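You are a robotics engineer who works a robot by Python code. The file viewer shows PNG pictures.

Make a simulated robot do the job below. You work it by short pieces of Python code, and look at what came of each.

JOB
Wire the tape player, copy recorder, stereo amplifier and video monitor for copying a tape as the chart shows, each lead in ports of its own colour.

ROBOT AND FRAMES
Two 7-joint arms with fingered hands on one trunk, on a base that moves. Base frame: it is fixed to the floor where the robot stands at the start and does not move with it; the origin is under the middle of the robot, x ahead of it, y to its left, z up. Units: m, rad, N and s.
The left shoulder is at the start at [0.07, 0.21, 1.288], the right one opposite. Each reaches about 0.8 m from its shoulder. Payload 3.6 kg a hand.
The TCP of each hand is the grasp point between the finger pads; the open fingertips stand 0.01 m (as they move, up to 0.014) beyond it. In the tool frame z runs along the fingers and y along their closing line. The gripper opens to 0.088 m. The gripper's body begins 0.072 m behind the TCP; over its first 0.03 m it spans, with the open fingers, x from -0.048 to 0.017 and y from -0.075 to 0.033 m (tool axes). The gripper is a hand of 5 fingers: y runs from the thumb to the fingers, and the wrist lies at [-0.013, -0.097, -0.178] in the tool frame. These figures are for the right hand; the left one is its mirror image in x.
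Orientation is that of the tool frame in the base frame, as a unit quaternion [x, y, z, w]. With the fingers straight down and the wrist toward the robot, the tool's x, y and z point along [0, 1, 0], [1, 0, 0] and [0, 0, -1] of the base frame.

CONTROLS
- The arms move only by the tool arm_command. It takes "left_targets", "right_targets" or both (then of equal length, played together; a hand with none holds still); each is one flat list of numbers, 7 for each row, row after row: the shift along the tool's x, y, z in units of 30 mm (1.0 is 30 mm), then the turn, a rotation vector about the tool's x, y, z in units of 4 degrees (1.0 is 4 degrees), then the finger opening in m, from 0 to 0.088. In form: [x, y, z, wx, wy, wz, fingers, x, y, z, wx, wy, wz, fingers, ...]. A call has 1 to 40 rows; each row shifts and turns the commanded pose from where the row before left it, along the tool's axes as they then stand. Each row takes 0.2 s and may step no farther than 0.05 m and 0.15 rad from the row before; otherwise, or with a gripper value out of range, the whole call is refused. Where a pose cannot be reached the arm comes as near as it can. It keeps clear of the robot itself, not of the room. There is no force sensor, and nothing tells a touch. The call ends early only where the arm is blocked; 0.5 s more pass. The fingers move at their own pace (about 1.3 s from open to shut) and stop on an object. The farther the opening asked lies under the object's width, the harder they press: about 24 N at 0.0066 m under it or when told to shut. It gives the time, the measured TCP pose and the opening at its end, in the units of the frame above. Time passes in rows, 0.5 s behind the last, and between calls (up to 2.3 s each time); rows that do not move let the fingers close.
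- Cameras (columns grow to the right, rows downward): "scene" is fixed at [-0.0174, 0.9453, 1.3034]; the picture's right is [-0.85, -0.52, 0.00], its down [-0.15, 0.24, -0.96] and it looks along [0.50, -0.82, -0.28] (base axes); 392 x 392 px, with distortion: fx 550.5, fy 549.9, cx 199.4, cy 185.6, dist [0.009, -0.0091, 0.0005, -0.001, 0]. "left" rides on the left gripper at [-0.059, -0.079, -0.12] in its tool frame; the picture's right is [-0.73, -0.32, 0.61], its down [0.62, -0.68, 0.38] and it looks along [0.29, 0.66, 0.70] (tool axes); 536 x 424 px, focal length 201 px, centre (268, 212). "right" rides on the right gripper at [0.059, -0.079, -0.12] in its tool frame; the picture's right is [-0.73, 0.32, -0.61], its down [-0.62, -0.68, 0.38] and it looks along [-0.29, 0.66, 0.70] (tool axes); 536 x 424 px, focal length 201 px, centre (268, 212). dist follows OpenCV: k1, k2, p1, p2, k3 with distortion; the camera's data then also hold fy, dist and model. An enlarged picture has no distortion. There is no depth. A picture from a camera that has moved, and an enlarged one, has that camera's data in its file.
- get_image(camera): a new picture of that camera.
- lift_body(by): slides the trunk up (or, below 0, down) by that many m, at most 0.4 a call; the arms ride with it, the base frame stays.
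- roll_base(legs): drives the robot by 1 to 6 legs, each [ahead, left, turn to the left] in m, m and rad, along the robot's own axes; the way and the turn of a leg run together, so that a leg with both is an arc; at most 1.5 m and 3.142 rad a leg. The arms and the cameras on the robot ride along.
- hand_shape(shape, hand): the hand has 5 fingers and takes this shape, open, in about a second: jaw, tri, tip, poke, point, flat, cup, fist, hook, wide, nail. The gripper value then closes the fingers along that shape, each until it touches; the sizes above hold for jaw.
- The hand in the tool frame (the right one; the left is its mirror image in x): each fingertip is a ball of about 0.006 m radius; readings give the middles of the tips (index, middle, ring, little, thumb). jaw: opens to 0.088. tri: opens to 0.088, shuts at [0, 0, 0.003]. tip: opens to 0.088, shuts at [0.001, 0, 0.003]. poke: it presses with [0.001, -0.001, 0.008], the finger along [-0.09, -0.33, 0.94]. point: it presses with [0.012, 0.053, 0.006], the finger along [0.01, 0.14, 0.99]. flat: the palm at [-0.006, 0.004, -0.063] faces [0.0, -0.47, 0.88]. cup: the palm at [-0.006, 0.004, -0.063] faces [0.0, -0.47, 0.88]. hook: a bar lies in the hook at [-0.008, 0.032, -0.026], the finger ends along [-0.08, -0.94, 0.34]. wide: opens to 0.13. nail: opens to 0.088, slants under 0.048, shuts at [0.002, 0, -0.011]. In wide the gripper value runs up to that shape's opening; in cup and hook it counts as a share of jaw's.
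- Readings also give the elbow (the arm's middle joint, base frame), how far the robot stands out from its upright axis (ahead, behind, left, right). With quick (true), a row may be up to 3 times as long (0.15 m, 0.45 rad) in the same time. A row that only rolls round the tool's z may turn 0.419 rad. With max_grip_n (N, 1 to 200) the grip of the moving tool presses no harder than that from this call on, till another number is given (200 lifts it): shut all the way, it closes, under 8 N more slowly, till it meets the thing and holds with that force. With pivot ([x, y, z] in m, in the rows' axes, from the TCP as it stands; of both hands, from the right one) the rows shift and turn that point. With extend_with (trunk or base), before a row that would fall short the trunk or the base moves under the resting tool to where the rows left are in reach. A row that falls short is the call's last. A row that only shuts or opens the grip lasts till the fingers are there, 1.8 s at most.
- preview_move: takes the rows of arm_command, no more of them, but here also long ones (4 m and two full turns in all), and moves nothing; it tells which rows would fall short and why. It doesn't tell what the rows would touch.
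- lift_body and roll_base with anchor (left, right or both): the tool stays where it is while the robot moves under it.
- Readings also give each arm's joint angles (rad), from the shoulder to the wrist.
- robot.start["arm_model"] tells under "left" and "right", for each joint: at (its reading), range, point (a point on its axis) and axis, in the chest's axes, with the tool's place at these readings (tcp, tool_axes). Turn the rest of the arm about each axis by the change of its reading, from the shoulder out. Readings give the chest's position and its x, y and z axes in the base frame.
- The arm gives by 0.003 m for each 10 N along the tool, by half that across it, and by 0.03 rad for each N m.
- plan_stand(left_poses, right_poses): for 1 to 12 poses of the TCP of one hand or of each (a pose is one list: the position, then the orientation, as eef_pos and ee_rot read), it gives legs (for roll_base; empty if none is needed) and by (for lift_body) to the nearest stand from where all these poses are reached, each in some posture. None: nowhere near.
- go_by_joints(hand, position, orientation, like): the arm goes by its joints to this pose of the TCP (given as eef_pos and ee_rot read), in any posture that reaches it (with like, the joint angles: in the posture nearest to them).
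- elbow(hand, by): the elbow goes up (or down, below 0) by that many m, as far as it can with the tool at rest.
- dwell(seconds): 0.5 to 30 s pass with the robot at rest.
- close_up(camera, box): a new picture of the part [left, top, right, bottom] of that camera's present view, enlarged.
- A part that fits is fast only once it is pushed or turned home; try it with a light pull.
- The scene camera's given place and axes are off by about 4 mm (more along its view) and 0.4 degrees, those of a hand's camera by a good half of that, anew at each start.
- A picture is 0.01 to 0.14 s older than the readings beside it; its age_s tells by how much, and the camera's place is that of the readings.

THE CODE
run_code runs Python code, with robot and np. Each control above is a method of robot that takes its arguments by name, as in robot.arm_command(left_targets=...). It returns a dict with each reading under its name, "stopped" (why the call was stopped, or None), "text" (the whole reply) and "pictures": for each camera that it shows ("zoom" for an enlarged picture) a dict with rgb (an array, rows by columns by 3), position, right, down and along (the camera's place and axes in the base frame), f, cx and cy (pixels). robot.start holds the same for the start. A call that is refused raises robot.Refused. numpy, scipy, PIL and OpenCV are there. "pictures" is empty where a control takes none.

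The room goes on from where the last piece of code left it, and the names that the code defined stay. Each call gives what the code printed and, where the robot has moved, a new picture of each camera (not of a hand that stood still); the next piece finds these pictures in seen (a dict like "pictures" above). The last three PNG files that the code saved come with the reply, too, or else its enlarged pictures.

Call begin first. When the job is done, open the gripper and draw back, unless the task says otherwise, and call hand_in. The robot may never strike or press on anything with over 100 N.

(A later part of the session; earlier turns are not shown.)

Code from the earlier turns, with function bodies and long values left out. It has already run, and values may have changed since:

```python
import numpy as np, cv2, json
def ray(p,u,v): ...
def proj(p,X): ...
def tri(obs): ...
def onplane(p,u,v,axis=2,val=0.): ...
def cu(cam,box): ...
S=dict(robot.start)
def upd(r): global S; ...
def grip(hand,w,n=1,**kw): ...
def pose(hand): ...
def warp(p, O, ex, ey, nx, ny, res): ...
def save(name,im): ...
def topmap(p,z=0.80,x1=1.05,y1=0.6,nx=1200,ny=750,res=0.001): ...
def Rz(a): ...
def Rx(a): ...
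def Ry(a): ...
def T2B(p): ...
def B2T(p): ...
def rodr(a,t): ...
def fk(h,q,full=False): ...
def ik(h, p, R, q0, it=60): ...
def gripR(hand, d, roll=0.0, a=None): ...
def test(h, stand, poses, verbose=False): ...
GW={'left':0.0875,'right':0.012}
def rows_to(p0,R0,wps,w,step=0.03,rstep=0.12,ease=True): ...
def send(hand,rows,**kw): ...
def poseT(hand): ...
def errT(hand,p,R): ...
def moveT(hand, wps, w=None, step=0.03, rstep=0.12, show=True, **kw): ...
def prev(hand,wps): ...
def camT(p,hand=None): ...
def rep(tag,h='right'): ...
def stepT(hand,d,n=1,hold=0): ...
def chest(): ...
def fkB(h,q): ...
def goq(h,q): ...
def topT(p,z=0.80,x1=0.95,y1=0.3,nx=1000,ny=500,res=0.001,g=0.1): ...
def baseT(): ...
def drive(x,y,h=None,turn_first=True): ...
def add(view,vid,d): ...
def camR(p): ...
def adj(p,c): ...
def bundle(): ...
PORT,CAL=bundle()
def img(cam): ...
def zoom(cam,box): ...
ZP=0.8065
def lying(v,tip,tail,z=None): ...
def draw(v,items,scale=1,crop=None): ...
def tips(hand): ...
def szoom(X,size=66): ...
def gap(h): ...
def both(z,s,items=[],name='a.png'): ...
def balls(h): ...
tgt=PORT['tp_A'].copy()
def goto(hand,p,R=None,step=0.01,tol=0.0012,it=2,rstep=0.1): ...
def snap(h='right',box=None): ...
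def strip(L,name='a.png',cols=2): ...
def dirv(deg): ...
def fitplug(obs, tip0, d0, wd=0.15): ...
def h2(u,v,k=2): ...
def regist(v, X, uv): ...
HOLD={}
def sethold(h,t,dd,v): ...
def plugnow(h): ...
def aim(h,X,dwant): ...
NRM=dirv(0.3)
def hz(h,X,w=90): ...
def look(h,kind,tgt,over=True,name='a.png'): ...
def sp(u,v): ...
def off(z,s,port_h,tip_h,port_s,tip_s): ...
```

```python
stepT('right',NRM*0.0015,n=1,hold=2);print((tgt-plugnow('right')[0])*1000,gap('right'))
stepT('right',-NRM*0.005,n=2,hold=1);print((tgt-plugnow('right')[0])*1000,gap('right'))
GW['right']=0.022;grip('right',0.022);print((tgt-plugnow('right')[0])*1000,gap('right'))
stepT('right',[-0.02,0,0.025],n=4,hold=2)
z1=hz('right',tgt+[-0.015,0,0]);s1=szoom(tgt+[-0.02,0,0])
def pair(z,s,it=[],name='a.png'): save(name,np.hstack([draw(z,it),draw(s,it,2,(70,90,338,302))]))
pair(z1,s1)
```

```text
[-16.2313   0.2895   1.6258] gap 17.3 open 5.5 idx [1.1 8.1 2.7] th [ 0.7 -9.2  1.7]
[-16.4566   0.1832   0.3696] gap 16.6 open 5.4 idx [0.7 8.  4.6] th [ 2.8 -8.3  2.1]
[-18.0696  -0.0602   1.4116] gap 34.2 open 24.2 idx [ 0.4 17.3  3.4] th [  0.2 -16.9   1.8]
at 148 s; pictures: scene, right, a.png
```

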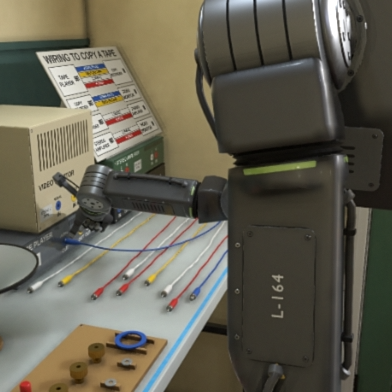

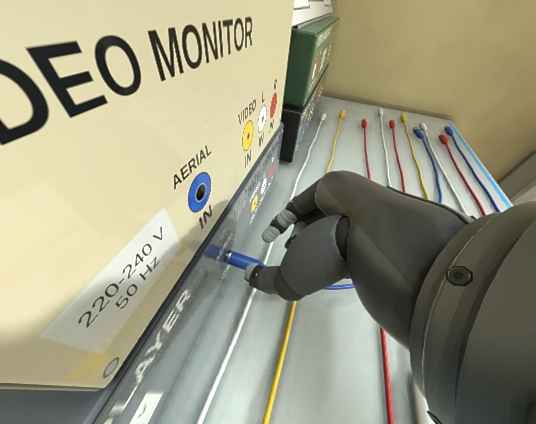

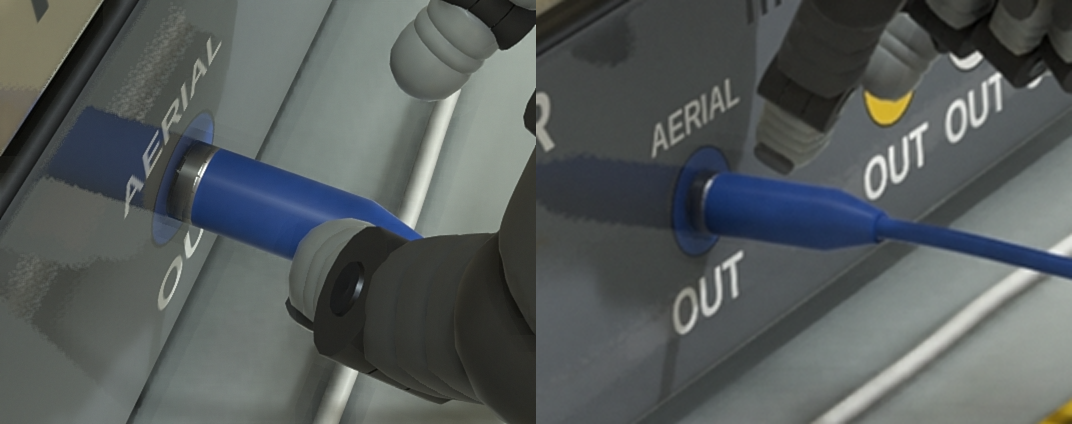

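```python
HBX={'right':[205,195,339,301],'left':[197,195,331,301]}
def hover(h,tip,deg,via=[],z=0.826,a=None,kind='rca',step=0.02,roll=0.):
    d=dirv(deg);g=np.array([tip[0],tip[1],ZP])-d*0.030;R=gripR(h,d,roll,a=a)
    moveT(h,via+[([g[0],g[1],z+0.03],R),([g[0],g[1],z],R)],w=0.024,step=step,rstep=0.1)
    upd(robot.dwell(seconds=0.5))
    zz=zoom(h,HBX[h]);s=szoom(g)
    pair(zz,s,[(kind,np.array([tip[0],tip[1],ZP]),d)]);return zz,s
z1,s1=hover('right',[0.775,0.081],90,via=[([0.77,-0.055,0.89],gripR('right',dirv(0))),([0.75,0.0,0.89],gripR('right',dirv(45))),([0.76,0.05,0.88],gripR('right',dirv(90)))])
```

```text
right at [0.7758 0.0515 0.8255] err mm [ 0.8  0.5 -0.5] deg [-0.1  0.   0.3] q [0.436, 0.642, -0.614, 1.157, 1.358, -0.604, 0.016]
at 154 s; pictures: scene, right, a.png
```

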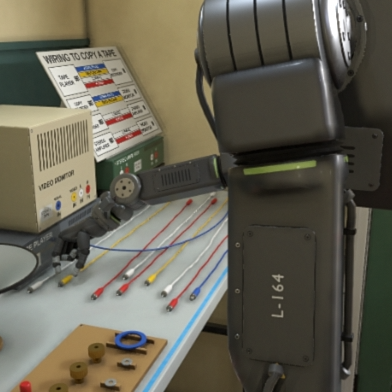

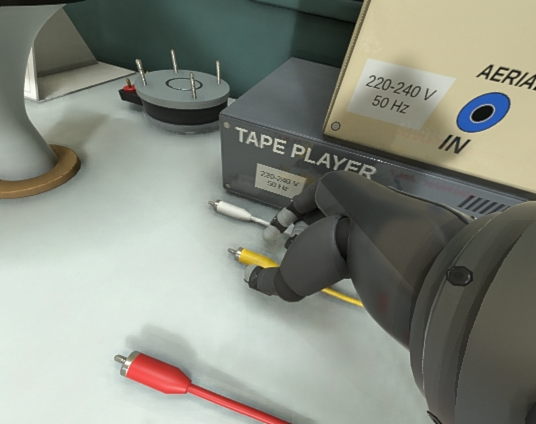

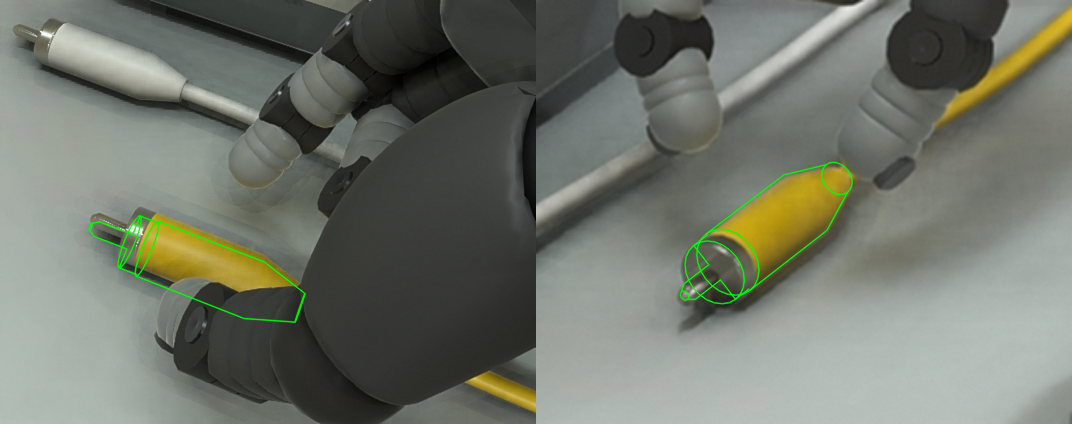

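```python
def pick(h,tip,deg,a=None,back=0.030,zt=0.8078,lift=0.025,w=0.022,roll=0.,F=8):
    d=dirv(deg);g=np.array([tip[0],tip[1],ZP])-d*back;R=gripR(h,d,roll,a=a)
    GW[h]=w
    goto(h,[g[0],g[1],zt+0.008],R)
    stepT(h,[0,0,zt-poseT(h)[0][2]],n=3,hold=1);print('down',poseT(h)[0])
    GW[h]=0;grip(h,0.0,max_grip_n=F);upd(robot.dwell(seconds=1));print('shut',poseT(h)[0],gap(h))
    stepT(h,[0,0,lift],n=4,hold=2);print('up',poseT(h)[0],gap(h))
    p,R1=poseT(h);HOLD[h]=(R.T@(d*back+[0,0,-0.002]),R.T@d)
    z=zoom(h,HBX[h]);s=szoom(p);t,dd=plugnow(h);pair(z,s,[('pt',t)]+balls(h));return z,s
w1tip,w1tail,_=lying(z1,(14,28),(186,92))
a=onplane(z1,92,218,2,ZP+0.0005);print(a)
z1,s1=pick('right',a,90.5)
```

```text
tip [0.8184 0.1241 0.8065] tail [0.8178 0.0766 0.8065] len 0.0475 dir deg 89.2
[0.7766 0.0814 0.807 ]
right at [0.776  0.0518 0.8157] err [-0.9  0.3 -0.1] [ 0.2  0.2 -0.2] [0.443, 0.614, -0.607, 1.101, 1.398, -0.604, -0.049]
down [0.7778 0.0496 0.8099]
shut [0.7775 0.0498 0.8095] gap 17.4 open 6.5 idx [1.6 6.9 3.5] th [  1.4 -10.5   2.3]
up [0.7775 0.0502 0.8348] gap 21.1 open 5.3 idx [1.1 9.6 4.7] th [ -0.3 -11.3   2.1]
at 159 s; pictures: scene, right, a.png
```

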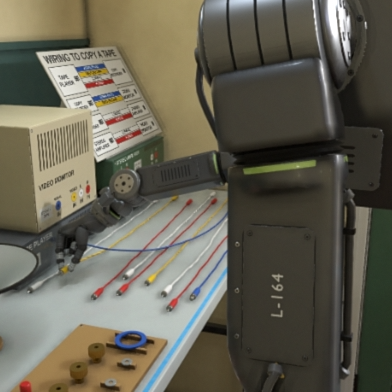

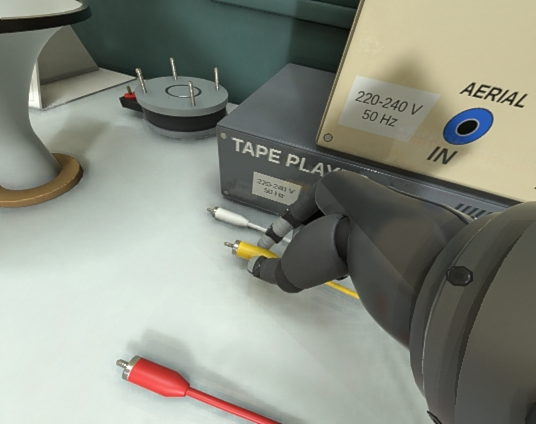

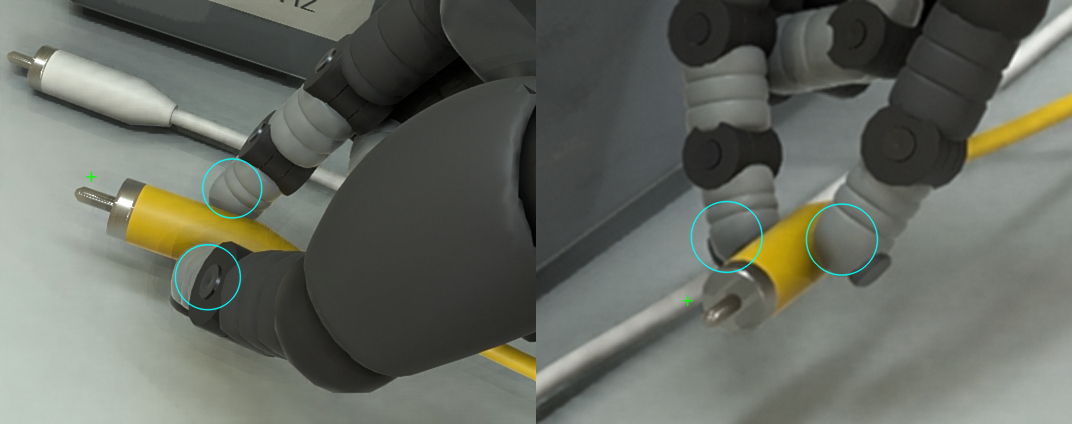

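```python
def carry(h,wps,step=0.012,rstep=0.07,roll=0.,a=None):
    for w in wps:
        p,ang=w[:2];rl=w[2] if len(w)>2 else roll
        moveT(h,[(p,gripR(h,dirv(ang),rl,a=a))],step=step,rstep=rstep,show=False);print(poseT(h)[0],gap(h),S[h+'_joint angles'])
        f=np.array(S[h+'_fingertips'])
        if np.linalg.norm(f[0]-f[4])<0.0135: print('LOST');return False
    return True
def stage(h,tgt,dist=0.012,kind='rca'):
    p1,R1=aim(h,tgt-NRM*dist,NRM);goto(h,p1,R1,step=0.006);upd(robot.dwell(seconds=0.5))
    return view2(h,tgt)
def view2(h,tgt,it=[]):
    t,dd=plugnow(h);z=hz(h,t-dd*0.008);s=szoom(tgt+[-0.02,0,0]);pair(z,s,it);print('pred off',np.round((tgt-t)*1000,1),gap(h));return z,s
tgt=PORT['tp_V'].copy()
if carry('right',[([0.74,0.03,0.86],75),([0.72,-0.03,0.88],40),([0.75,-0.11,0.875],5),([0.785,-0.125,0.848],0)]):
    z1,s1=stage('right',tgt)
```

```text
[0.7407 0.0304 0.8597] gap 18.6 open 5.4 idx [0.3 7.5 3.8] th [  1.7 -11.    2.7] [0.204, 0.789, -0.503, 1.56, 0.817, -0.579, 0.775]
[ 0.7185 -0.0308  0.8794] gap 18.6 open 5.4 idx [0.3 7.5 3.8] th [  1.7 -11.    2.7] [-0.061, 0.552, -0.113, 1.805, 0.108, -0.925, 1.412]
[ 0.75   -0.1091  0.8753] gap 17.4 open 5.1 idx [1.2 7.4 4.2] th [ 1.6 -9.8  1.4] [0.147, 0.319, 0.005, 1.569, -0.33, -1.185, 1.751]
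[ 0.7852 -0.1235  0.8488] gap 16.6 open 6.0 idx [1.1 6.7 3.1] th [ 1.6 -9.8  1.4] [0.302, 0.286, -0.019, 1.281, -0.415, -1.103, 1.857]
right at [ 0.8037 -0.1258  0.8432] err [-0.  -0.3  0.3] [ 0.  -0.4 -0.2] [0.377, 0.276, -0.028, 1.155, -0.435, -1.045, 1.88]
pred off [12.1  0.3 -0.3] gap 8.0 open 0.2 idx [2.2 3.  3.2] th [-1.5 -4.   2. ]
at 171 s; pictures: scene, right, a.png
```

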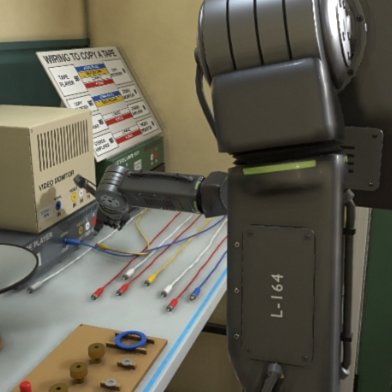

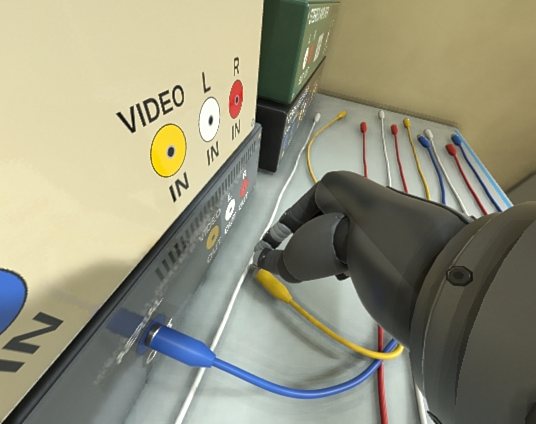

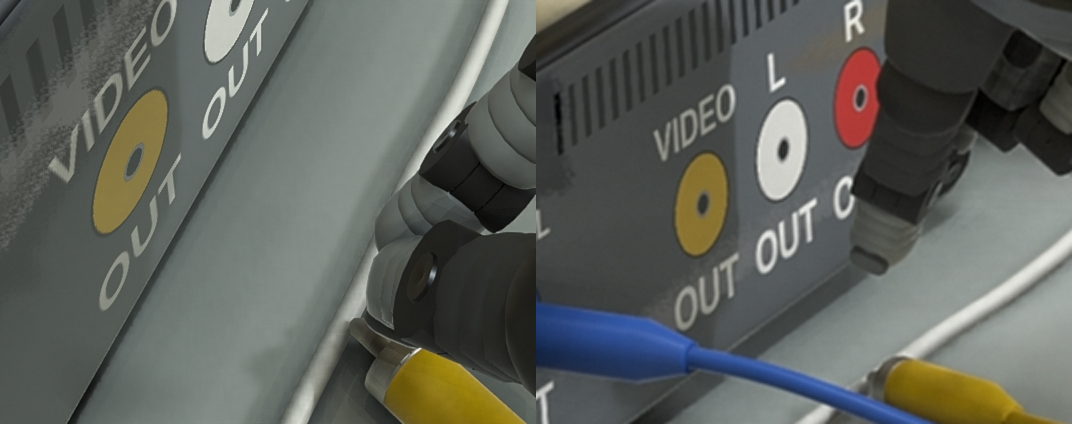

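```python
v=img('right');a,b,d=lying(v,(251,265),(290,299))
deg=np.degrees(np.arctan2(d[1],d[0]))
GW['right']=0.024;grip('right',0.024)
z1,s1=hover('right',a,deg,z=0.828)
```

```text
tip [ 0.8132 -0.132   0.8065] tail [ 0.7714 -0.1161  0.8065] len 0.0447 dir deg -20.9
right at [ 0.7859 -0.1206  0.8281] err mm [0.8 0.7 0.1] deg [-0.3  0.1  0.2] q [0.463, 0.157, 0.005, 1.0, -0.686, -1.248, 2.215]
at 174 s; pictures: scene, right, a.png
```

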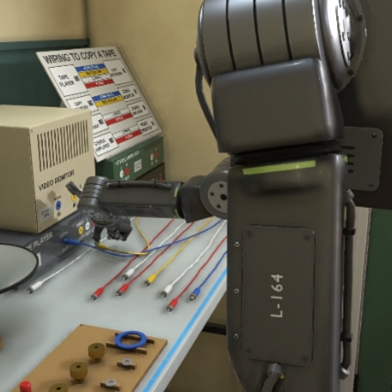

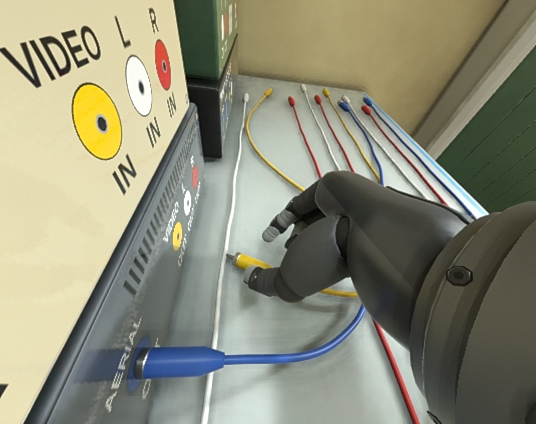

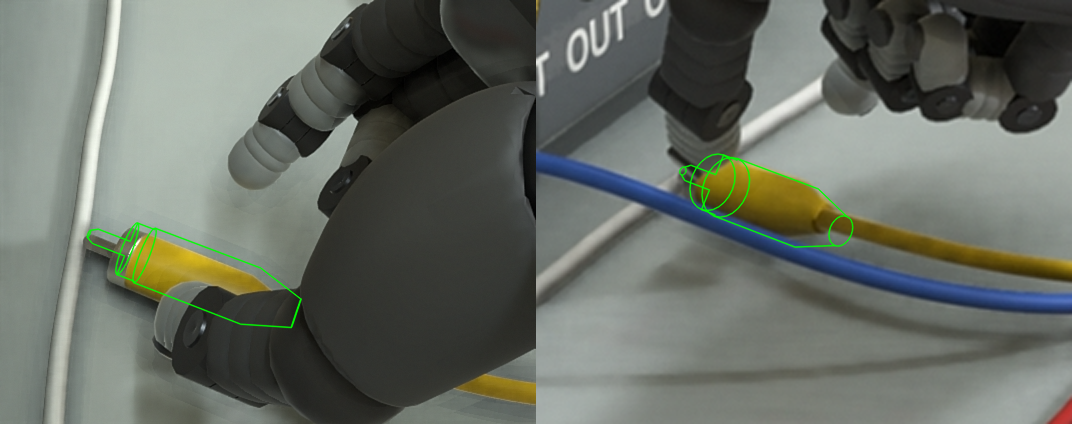

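```python
t,dd=fitplug([(z1,'c',0,(85,241)),(z1,'e',0.006,(141,234)),(z1,'e',0.006,(250,270)),(z1,'e',0.006,(126,287)),(z1,'e',0.006,(150,297)),(s1,'c',0.047,sp(824,218))],a,d)
deg=np.degrees(np.arctan2(dd[1],dd[0]))
z1,s1=pick('right',t,deg,F=4,zt=0.807,lift=0.03)
L=[snap()]
moveT('right',[([0.785,-0.125,0.842],gripR('right',dirv(0)))],step=0.008,rstep=0.07);L.append(snap());print(gap('right'),S['time_s'])
upd(robot.dwell(seconds=4));L.append(snap());print(gap('right'))
upd(robot.dwell(seconds=4));L.append(snap());print(gap('right'))
strip(L)
```

```text
tip [ 0.8141 -0.1322  0.8025] yaw -24.1 pitch -8.5 maxres 1.6
right at [ 0.787  -0.1203  0.8143] err [ 0.3 -0.3 -0.7] [ 0.1  0.4 -0. ] [0.525, 0.143, 0.007, 0.857, -0.719, -1.232, 2.307]
down [ 0.7862 -0.1212  0.8102]
shut [ 0.7864 -0.1221  0.8104] gap 19.5 open 3.7 idx [1.2 9.2 3.8] th [  0.7 -10.2   2. ]
up [ 0.786  -0.1219  0.8367] gap 19.5 open 4.4 idx [1.2 9.2 3.8] th [  0.7 -10.2   2. ]
right at [ 0.7869 -0.1246  0.8421] err mm [1.9 0.4 0.1] deg [ 0.3  0.1 -0.2] q [0.312, 0.284, -0.019, 1.25, -0.421, -1.086, 1.871]
gap 20.6 open 3.8 idx [1.2 9.2 3.8] th [  2.8 -11.3   3.6] 181.7
gap 20.6 open 3.8 idx [1.2 9.2 3.8] th [  2.8 -11.3   3.6]
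gap 19.9 open 3.8 idx [1.2 9.2 3.8] th [  1.3 -10.7   3.1]
at 190 s; pictures: scene, right, a.png
```

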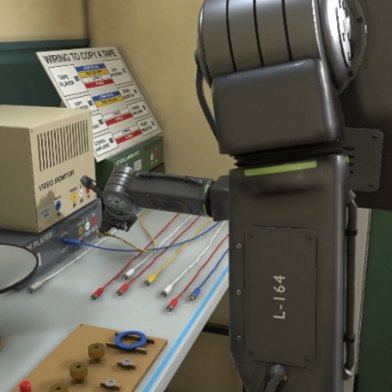

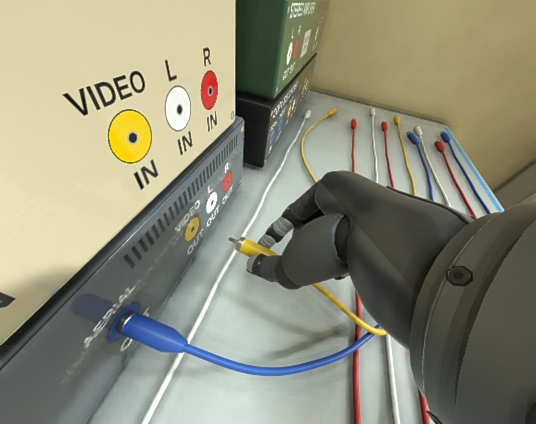

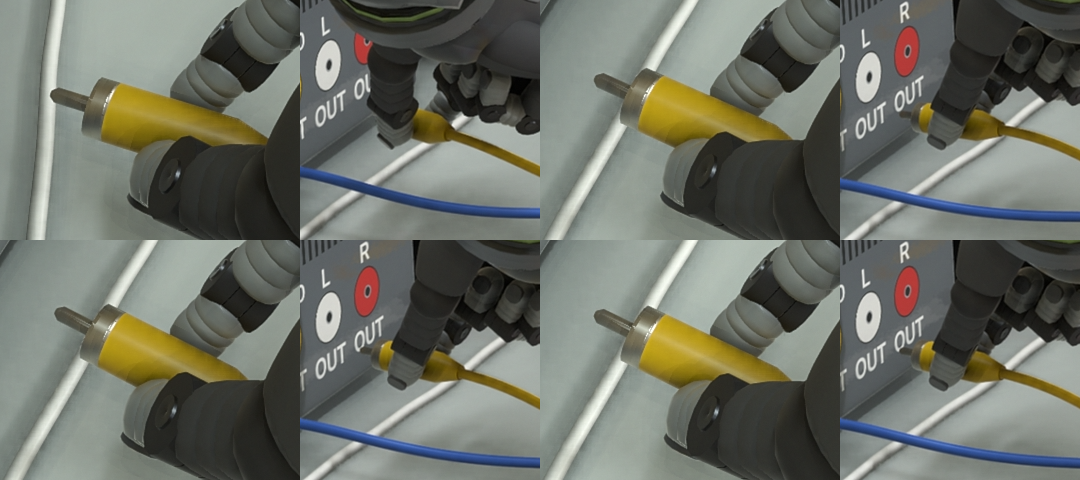

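```python
grip('right',0.0,n=1,max_grip_n=7)
z1=zoom('right',[180,205,294,295]);s1=szoom(tgt+[-0.04,0,0]);pair(z1,s1);print(gap('right'))
```

```text
gap 19.9 open 3.8 idx [1.2 9.2 3.8] th [  1.3 -10.7   3.1]
at 191 s; pictures: scene, a.png
```

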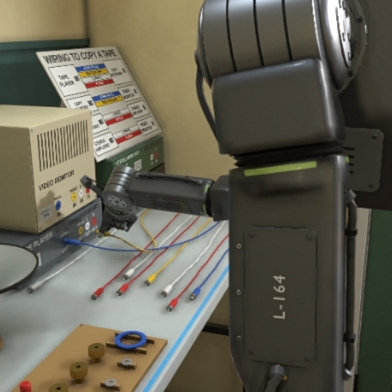

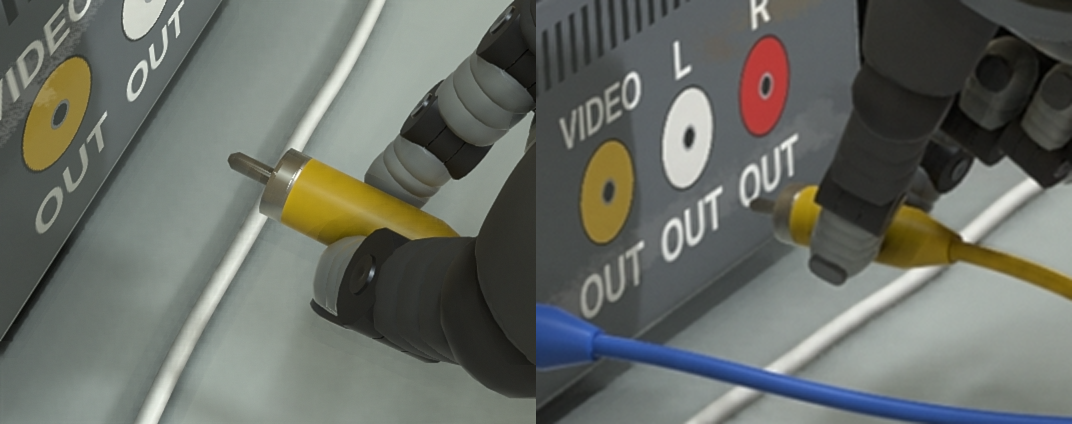

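```python
def meas(h,z,s,tgt,ph,ps,tip_h,edges,tip_s=None,tail_s=None,ring_h=None):
    # registers both views on the port, fits the plug, stores the hold
    zz=regist(z,tgt,ph) if ph else z;ss=regist(s,tgt,sp(*ps)) if ps else s
    obs=[(zz,'c',0,tip_h)]+[(zz,'e',0.006,e) for e in edges]
    if ring_h: obs.append((zz,'c',0.013,ring_h))
    if tip_s: obs.append((ss,'c',0,sp(*tip_s)))
    if tail_s: obs.append((ss,'c',0.047,sp(*tail_s)))
    t0,d0=plugnow(h);t,dd=fitplug(obs,t0,d0,wd=0.25);sethold(h,t,dd,z);print('offset',np.round((tgt-t)*1000,1),'axis-mid',np.round((t-dd*((t-np.mean(tips(h),0))@dd)-np.mean(tips(h),0))*1000,1))
    return zz,ss,t,dd
zz,ss,t,dd=meas('right',z1,s1,tgt,(62,113),(610,189),(229,157),[(311,159),(430,216),(282,221),(325,244)],(750,203),(952,248))
pair(zz,ss,[('rca',t,dd)],'b.png')
z1,s1=stage('right',tgt,0.006)
```

```text
tip [ 0.8166 -0.1291  0.8401] yaw -5.8 pitch 1.8 maxres 1.3
offset [29.1  3.9  0.8] axis-mid [-0.2 -2.5 -0.5]
right at [ 0.8076 -0.1242  0.8439] err [-2.1 -0.3  0.1] [ 0.1 -0.1  0.1] [0.38, 0.309, -0.044, 1.164, -0.339, -1.019, 1.756]
pred off [ 8.3 -0.  -0.2] gap 19.1 open 3.9 idx [1.2 9.2 3.8] th [ 2.2 -9.8  2.2]
at 194 s; pictures: scene, right, b.png, a.png
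```

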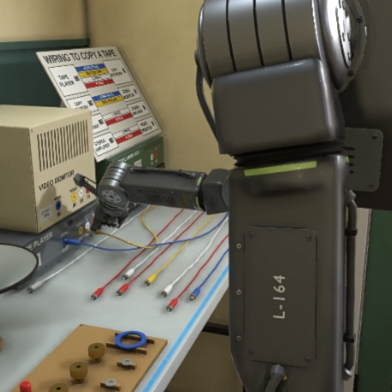

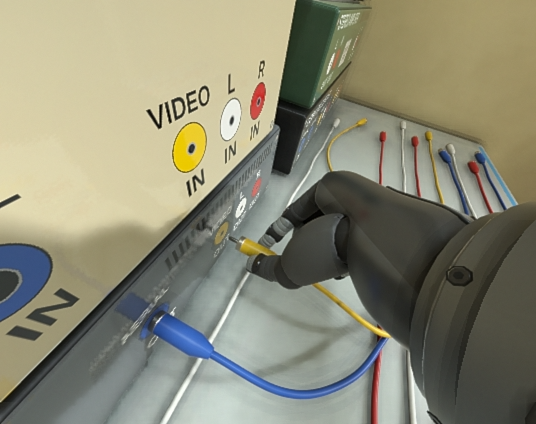

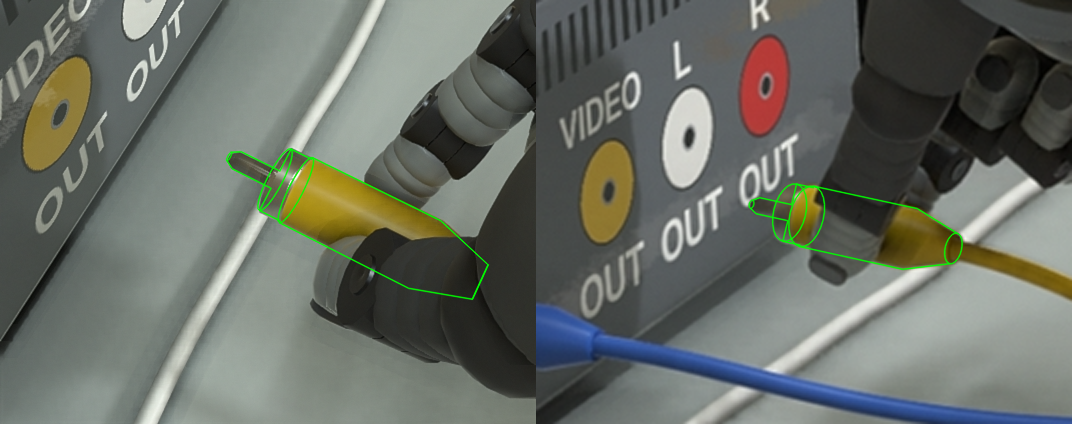

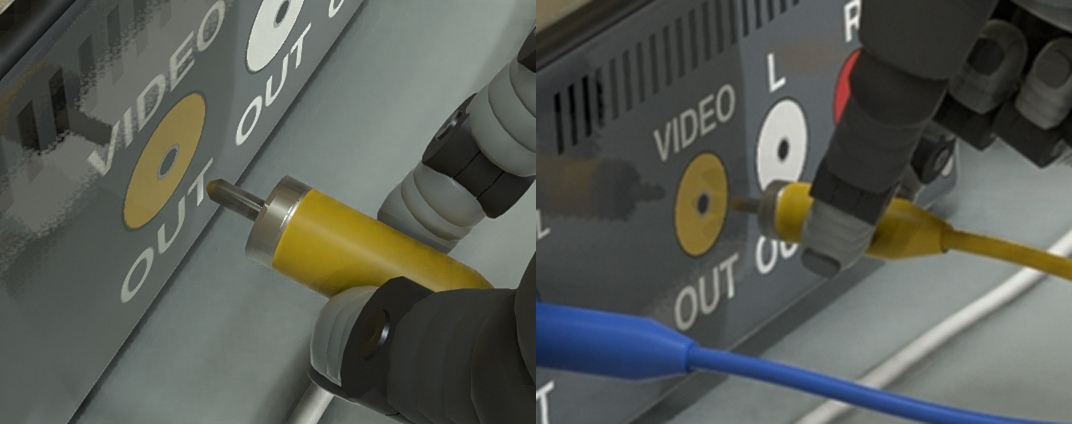

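```python
o=off(z1,s1,(169,161),(208,185),(703,203.5),(732,203))
def retip(h,z,o,tgt):
    # tip is known to be tgt-o at the time of view z
    p,R=z['tcp'];HOLD[h]=(R.T@(tgt-o-p),HOLD[h][1])
def servo(h,tgt,depth,it=3,tol=0.0006):
    for i in range(it):
        e=tgt+NRM*depth-plugnow(h)[0]
        if i and np.hypot(e[1],e[2])<tol and abs(e[0])<0.001: break
        stepT(h,e*(1 if i==0 else 0.6),n=max(1,int(np.linalg.norm(e)/0.003)),hold=2)
    print('off',np.round((tgt-plugnow(h)[0])*1000,1))
retip('right',z1,o,tgt)
servo('right',tgt,-0.002)
z1,s1=view2('right',tgt)
```

```text
port [ 0.8452 -0.1256  0.8404] [0.0001, 0.0001] tip [ 0.838  -0.1243  0.8419] [0.0003, 0.0003] offset mm [ 7.2 -1.3 -1.5]
off [ 1.9  1.4 -1.1]
pred off [ 1.9  1.4 -1.1] gap 19.1 open 3.9 idx [1.2 9.2 3.8] th [ 2.2 -9.8  2.2]
at 196 s; pictures: scene, right, a.png
```

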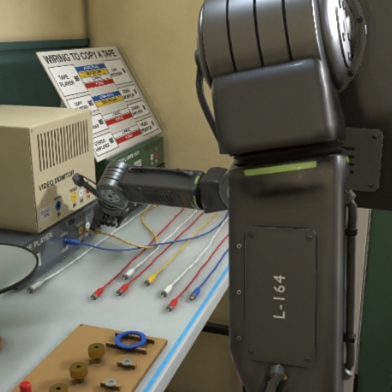

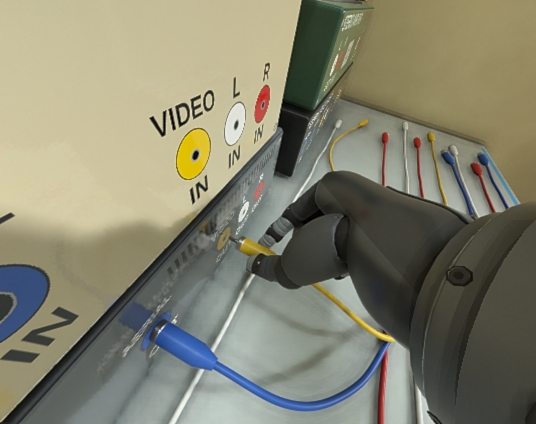

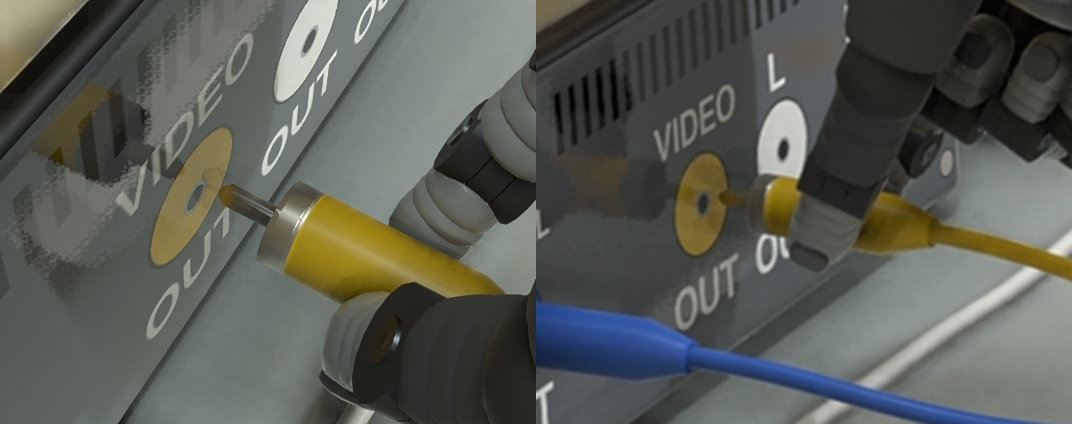

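```python
o=off(z1,s1,(196,197),(221,190),(703,203.5),(720,196))
retip('right',z1,o,tgt)
def servo(h,tgt,depth,it=8,tol=0.0006,log=True,g=0.5):
    for i in range(it):
        e=tgt+NRM*depth-plugnow(h)[0]
        if np.hypot(e[1],e[2])<tol and abs(e[0])<0.001: break
        k=1 if np.linalg.norm(e)>0.004 else g
        stepT(h,e*k,n=max(1,int(np.linalg.norm(e)/0.003)),hold=1)
        if log: print(' cmd',np.round(e*k*1000,1),'off',np.round((tgt-plugnow(h)[0])*1000,1))
servo('right',tgt,-0.002)
z1,s1=view2('right',tgt)
```

```text
port [ 0.8447 -0.1244  0.8409] [0.0004, 0.0004] tip [ 0.842  -0.1264  0.8421] [0.0004, 0.0004] offset mm [ 2.7  2.  -1.2]
 cmd [ 0.3  1.  -0.6] off [ 1.3  0.1 -1.3]
 cmd [-0.4  0.  -0.6] off [2.4 0.5 1.3]
 cmd [0.2 0.3 0.7] off [ 1.7 -0.1  0.3]
pred off [ 1.7 -0.1  0.3] gap 19.1 open 3.9 idx [1.2 9.2 3.8] th [ 2.2 -9.8  2.2]
at 198 s; pictures: scene, a.png
```

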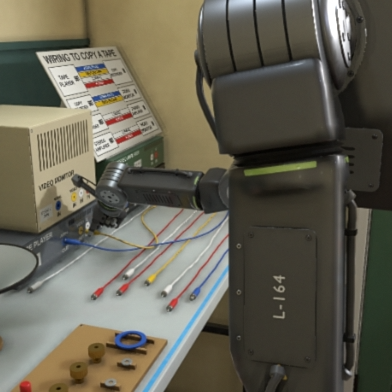

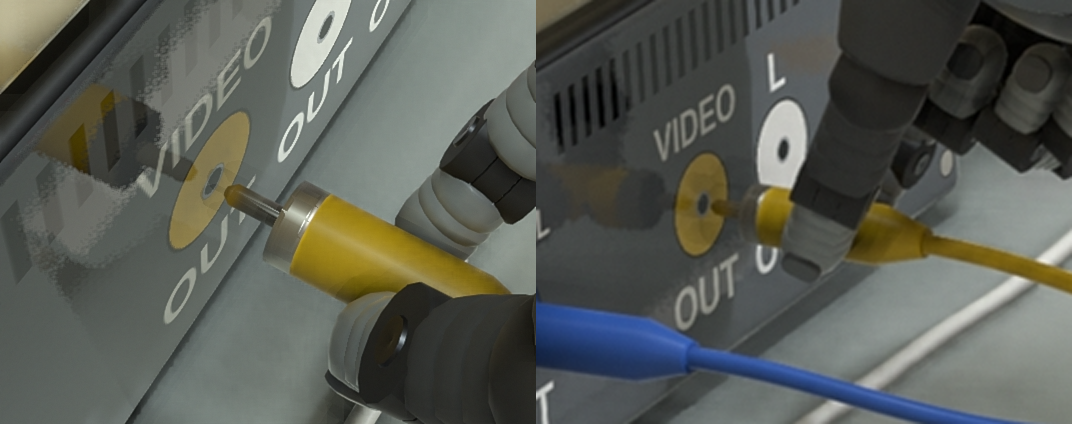

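```python
stepT('right',NRM*0.005,n=3,hold=2)
z1,s1=view2('right',tgt)
```

```text
pred off [-3.  -0.   2.4] gap 19.1 open 4.9 idx [1.2 9.2 3.8] th [ 2.2 -9.8  2.2]
at 199 s; pictures: scene, right, a.png
```

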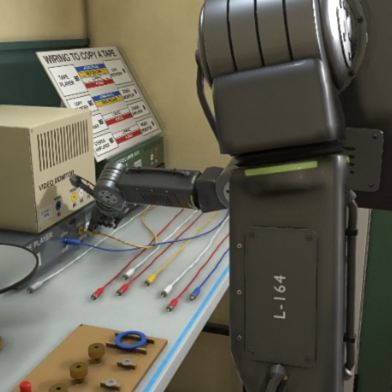

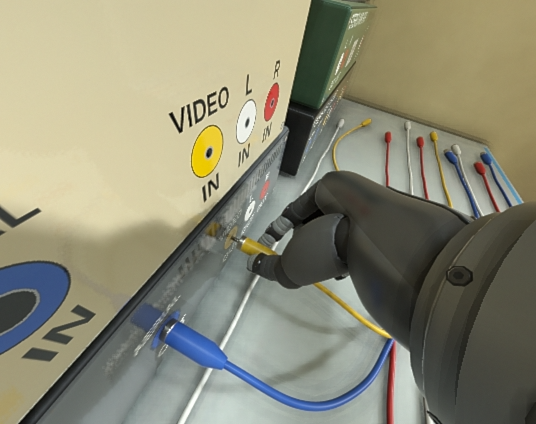

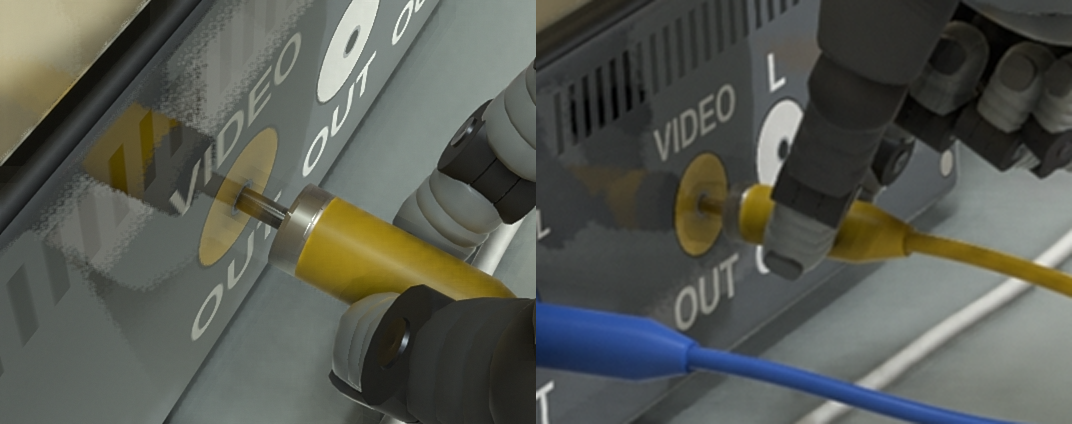

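```python
def push(h,tgt,n,ds=0.002,F=16,g=0.35):
    if F: grip(h,0.0,n=1,max_grip_n=F)
    for i in range(n):
        e=tgt-plugnow(h)[0];lat=e-NRM*(e@NRM)
        stepT(h,NRM*ds+g*np.clip(lat,-0.003,0.003),n=1,hold=1);print(' off',np.round((tgt-plugnow(h)[0])*1000,1),gap(h)[:9])
push('right',tgt,5)
z1,s1=view2('right',tgt)
```

```text
off [-4.2  1.4  0.7] gap 17.2 
 off [-4.8  0.1 -0.3] gap 18.9 
 off [-5.  -0.9  0.3] gap 18.9 
 off [-6.  -1.  -0.9] gap 18.9 
 off [-9.   0.1 -0.5] gap 18.2 
pred off [-9.   0.1 -0.5] gap 18.2 open 3.8 idx [ 0.9 10.   3.7] th [ 0.  -8.1  2.1]
at 203 s; pictures: scene, right, a.png
```

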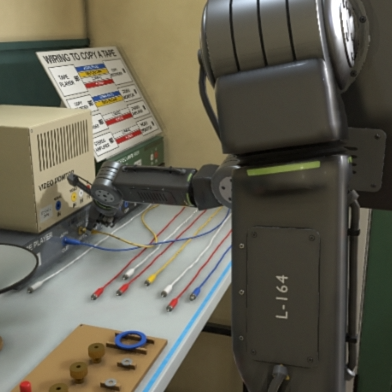

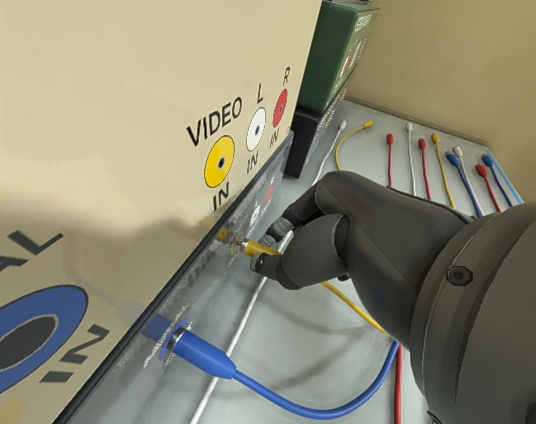

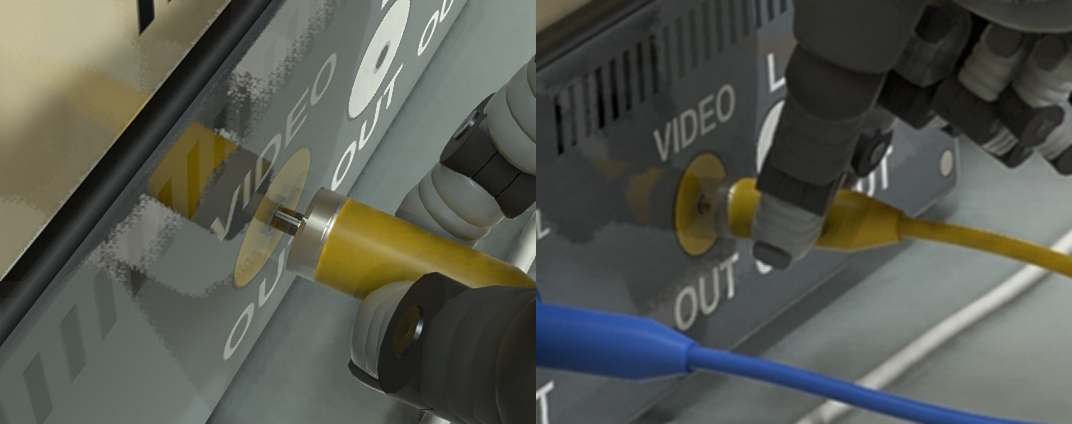

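```python
stepT('right',[0.001,0,-0.001],hold=1)
push('right',tgt+[0,0,-0.0015],3,F=None)
z1,s1=view2('right',tgt)
```

```text
off [-10.2  -0.7  -2. ] gap 16.7 
 off [-10.6  -0.5  -1.9] gap 17.0 
 off [-13.3  -0.2  -1.4] gap 17.0 
pred off [-13.3  -0.2   0.1] gap 17.0 open 3.9 idx [1.  8.2 3.2] th [ 1.8 -8.8  2.8]
at 206 s; pictures: scene, right, a.png
```

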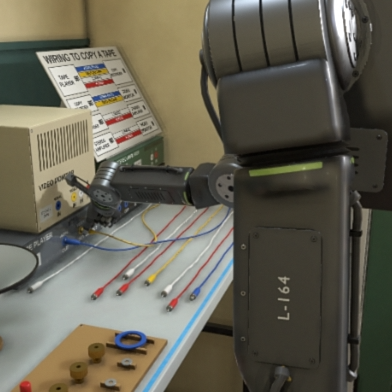

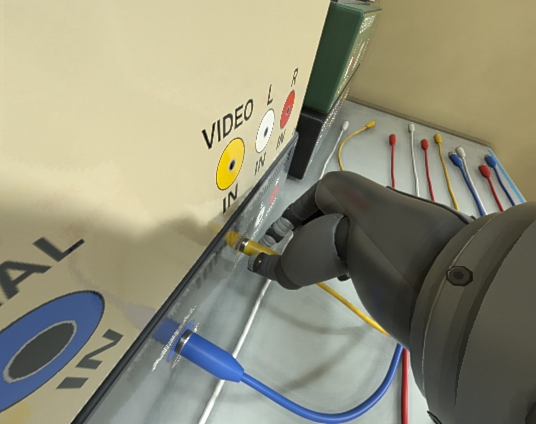

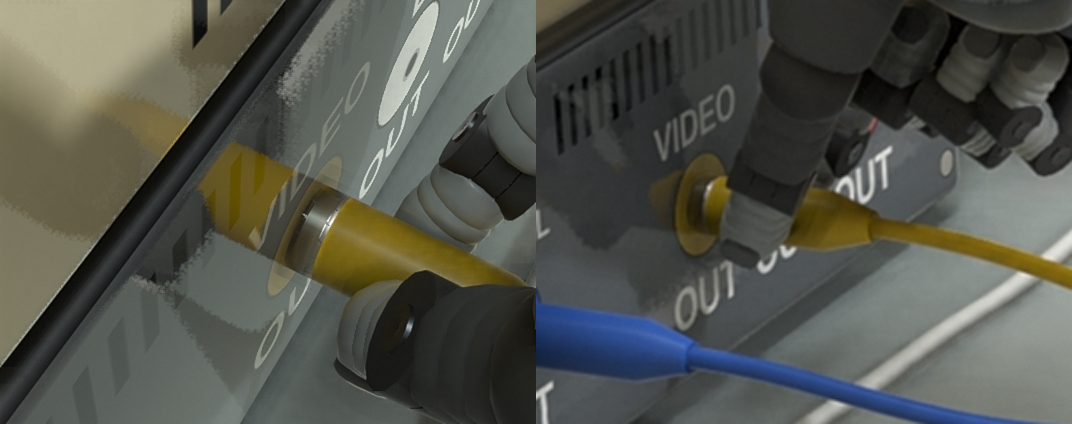

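```python
def release(h,tgt,ease=0.006,w=0.02,up=[-0.02,0,0.025]):
    stepT(h,-NRM*ease,n=2,hold=1);print('eased',np.round((tgt-plugnow(h)[0])*1000,1))
    GW[h]=w;grip(h,w)
    stepT(h,up,n=4,hold=2)
    z=hz(h,tgt+[-0.015,0,0]);s=szoom(tgt+[-0.02,0,0]);pair(z,s,name='b.png');return z,s
release('right',tgt)
moveT('right',[([0.76,-0.12,0.90],None),([0.66,-0.08,0.99],gripR('right',dirv(45),a=np.radians(10)))])
upd(robot.dwell(seconds=0.5))
v=img('right');save('a.png',topT(v,0.803,0.88,0.2,1100,520,0.0008,0.05))
s=zoom('scene',[20,180,240,330])
save('c.png',draw(s,[],2))
```

```text
eased [-12.3   0.8  -0.5]
right at [ 0.6582 -0.0802  0.9881] err mm [-1.8 -0.2 -1.9] deg [-0.4 -0.2 -0.2] q [0.028, 1.124, -0.236, 2.149, 0.464, -1.4, 1.489]
at 213 s; pictures: scene, right, b.png, a.png, c.png
```

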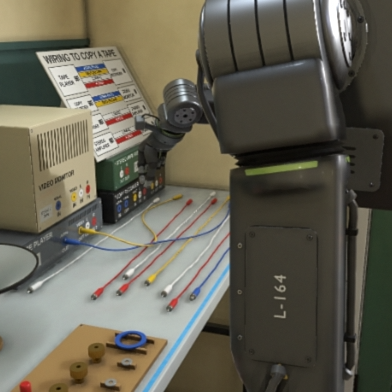

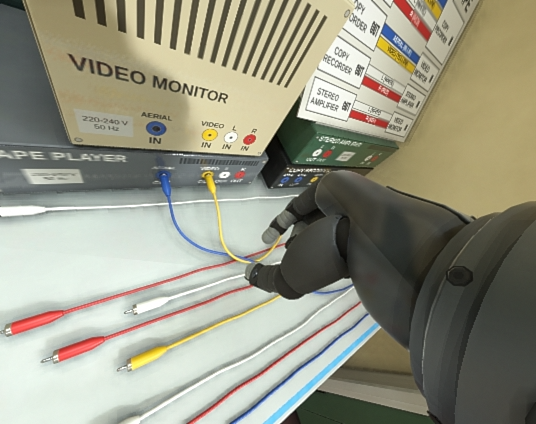

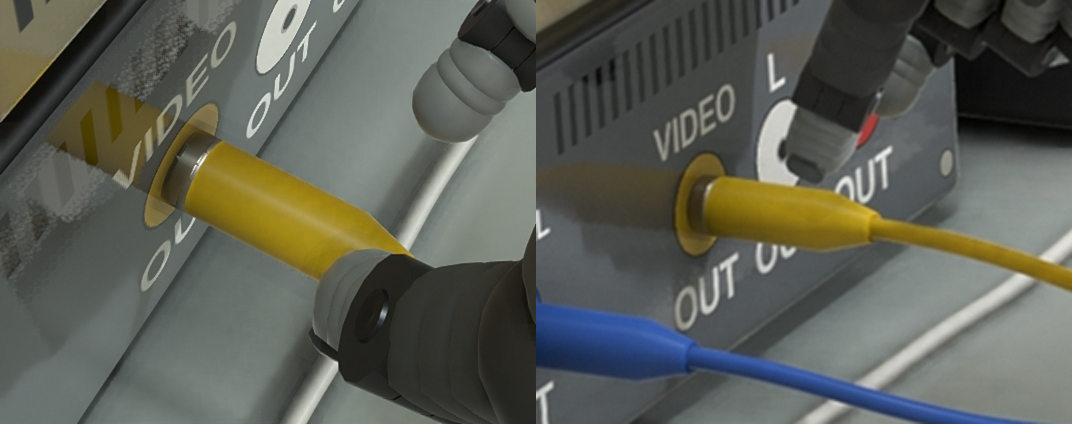

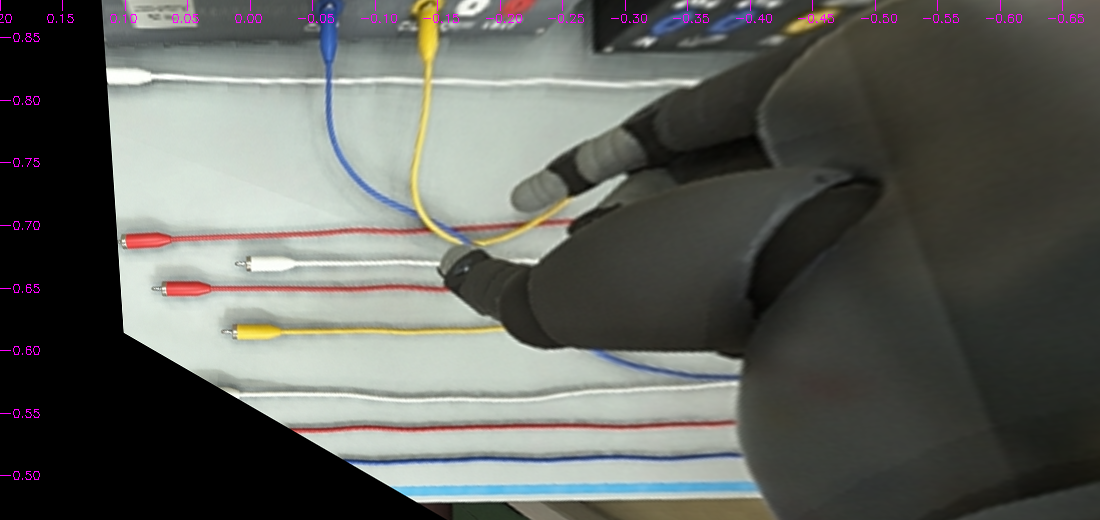

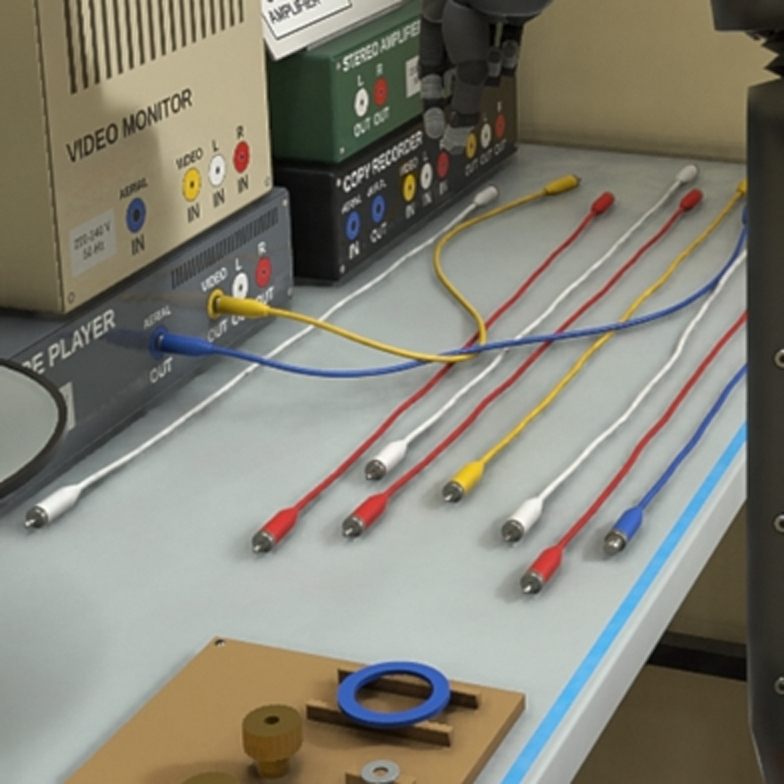

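```python
R0=np.array([[0,1,0],[1,0,0],[0,0,-1.]]).T
moveT('right',[([0.68,0.05,0.92],R0)])
upd(robot.hand_shape(shape='point',hand='right'));print(S['right_fingertips'],S['right_gripper_width'])
s=szoom(poseT('right')[0]+[0,0,0.03],110)
v=img('right');print(onplane(v,0,0,2,0.8))
```

```text
right at [0.6802 0.0511 0.9187] err mm [ 0.2  1.1 -1.3] deg [-0.  -0.2  0.4] q [0.311, 0.922, -0.677, 2.026, 0.431, -1.148, 0.845]
[[0.0124, 0.0559, -0.0006], [-0.0077, -0.006, -0.0463], [-0.0214, -0.0086, -0.0469], [-0.0315, -0.0086, -0.0503], [0.0159, 0.0277, -0.0225]] 0.0002
[0.8081 0.4078 0.8   ]
at 216 s; pictures: scene, right, 365_zoom.png
```

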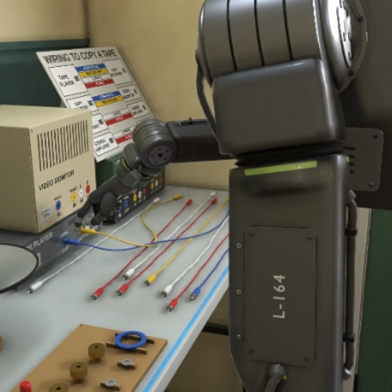

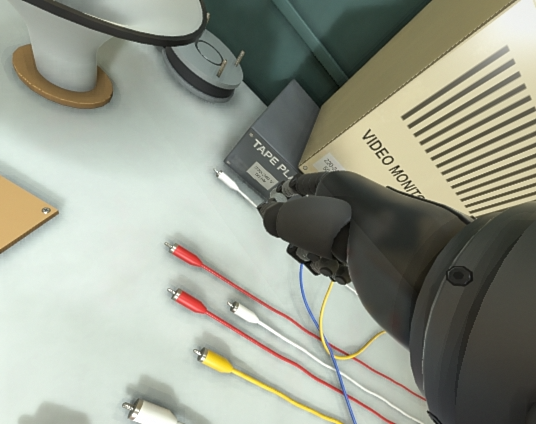

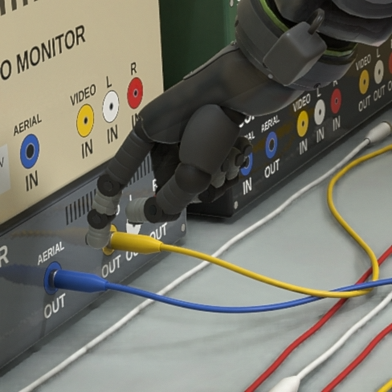

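```python
GW['right']=0.0
Rp=Ry(np.radians(-8))@R0
fi=np.array(S['right_fingertips'][0]);print(Rp@fi)
def fgo(X,R=Rp,**k): goto('right',np.array(X)-R@fi,R,**k)
fgo([0.81,0.095,0.87],step=0.02);fgo([0.832,0.095,0.828])
upd(robot.dwell(seconds=0.5))
s1=szoom([0.83,0.095,0.82]);z1=hz('right',np.array([0.825,0.095,0.815]),134)
pair(z1,s1,[('ball',tips('right')[0],0.006),('ball',np.array([0.833,0.095,0.808]),0.006),('rca',w1tip,dirv(89.2))])
```

```text
[0.0553 0.0124 0.0084]
right at [0.7544 0.0823 0.8608] err [-0.3 -0.3 -0.8] [-0.   0.3  0.1] [0.387, 0.661, -0.756, 1.66, 0.192, -0.925, 0.829]
right at [0.775  0.0824 0.8193] err [-1.7 -0.2 -0.3] [ 0.1 -0.  -0.5] [0.412, 0.565, -0.77, 1.44, 0.145, -0.785, 0.815]
at 222 s; pictures: scene, right, a.png
```

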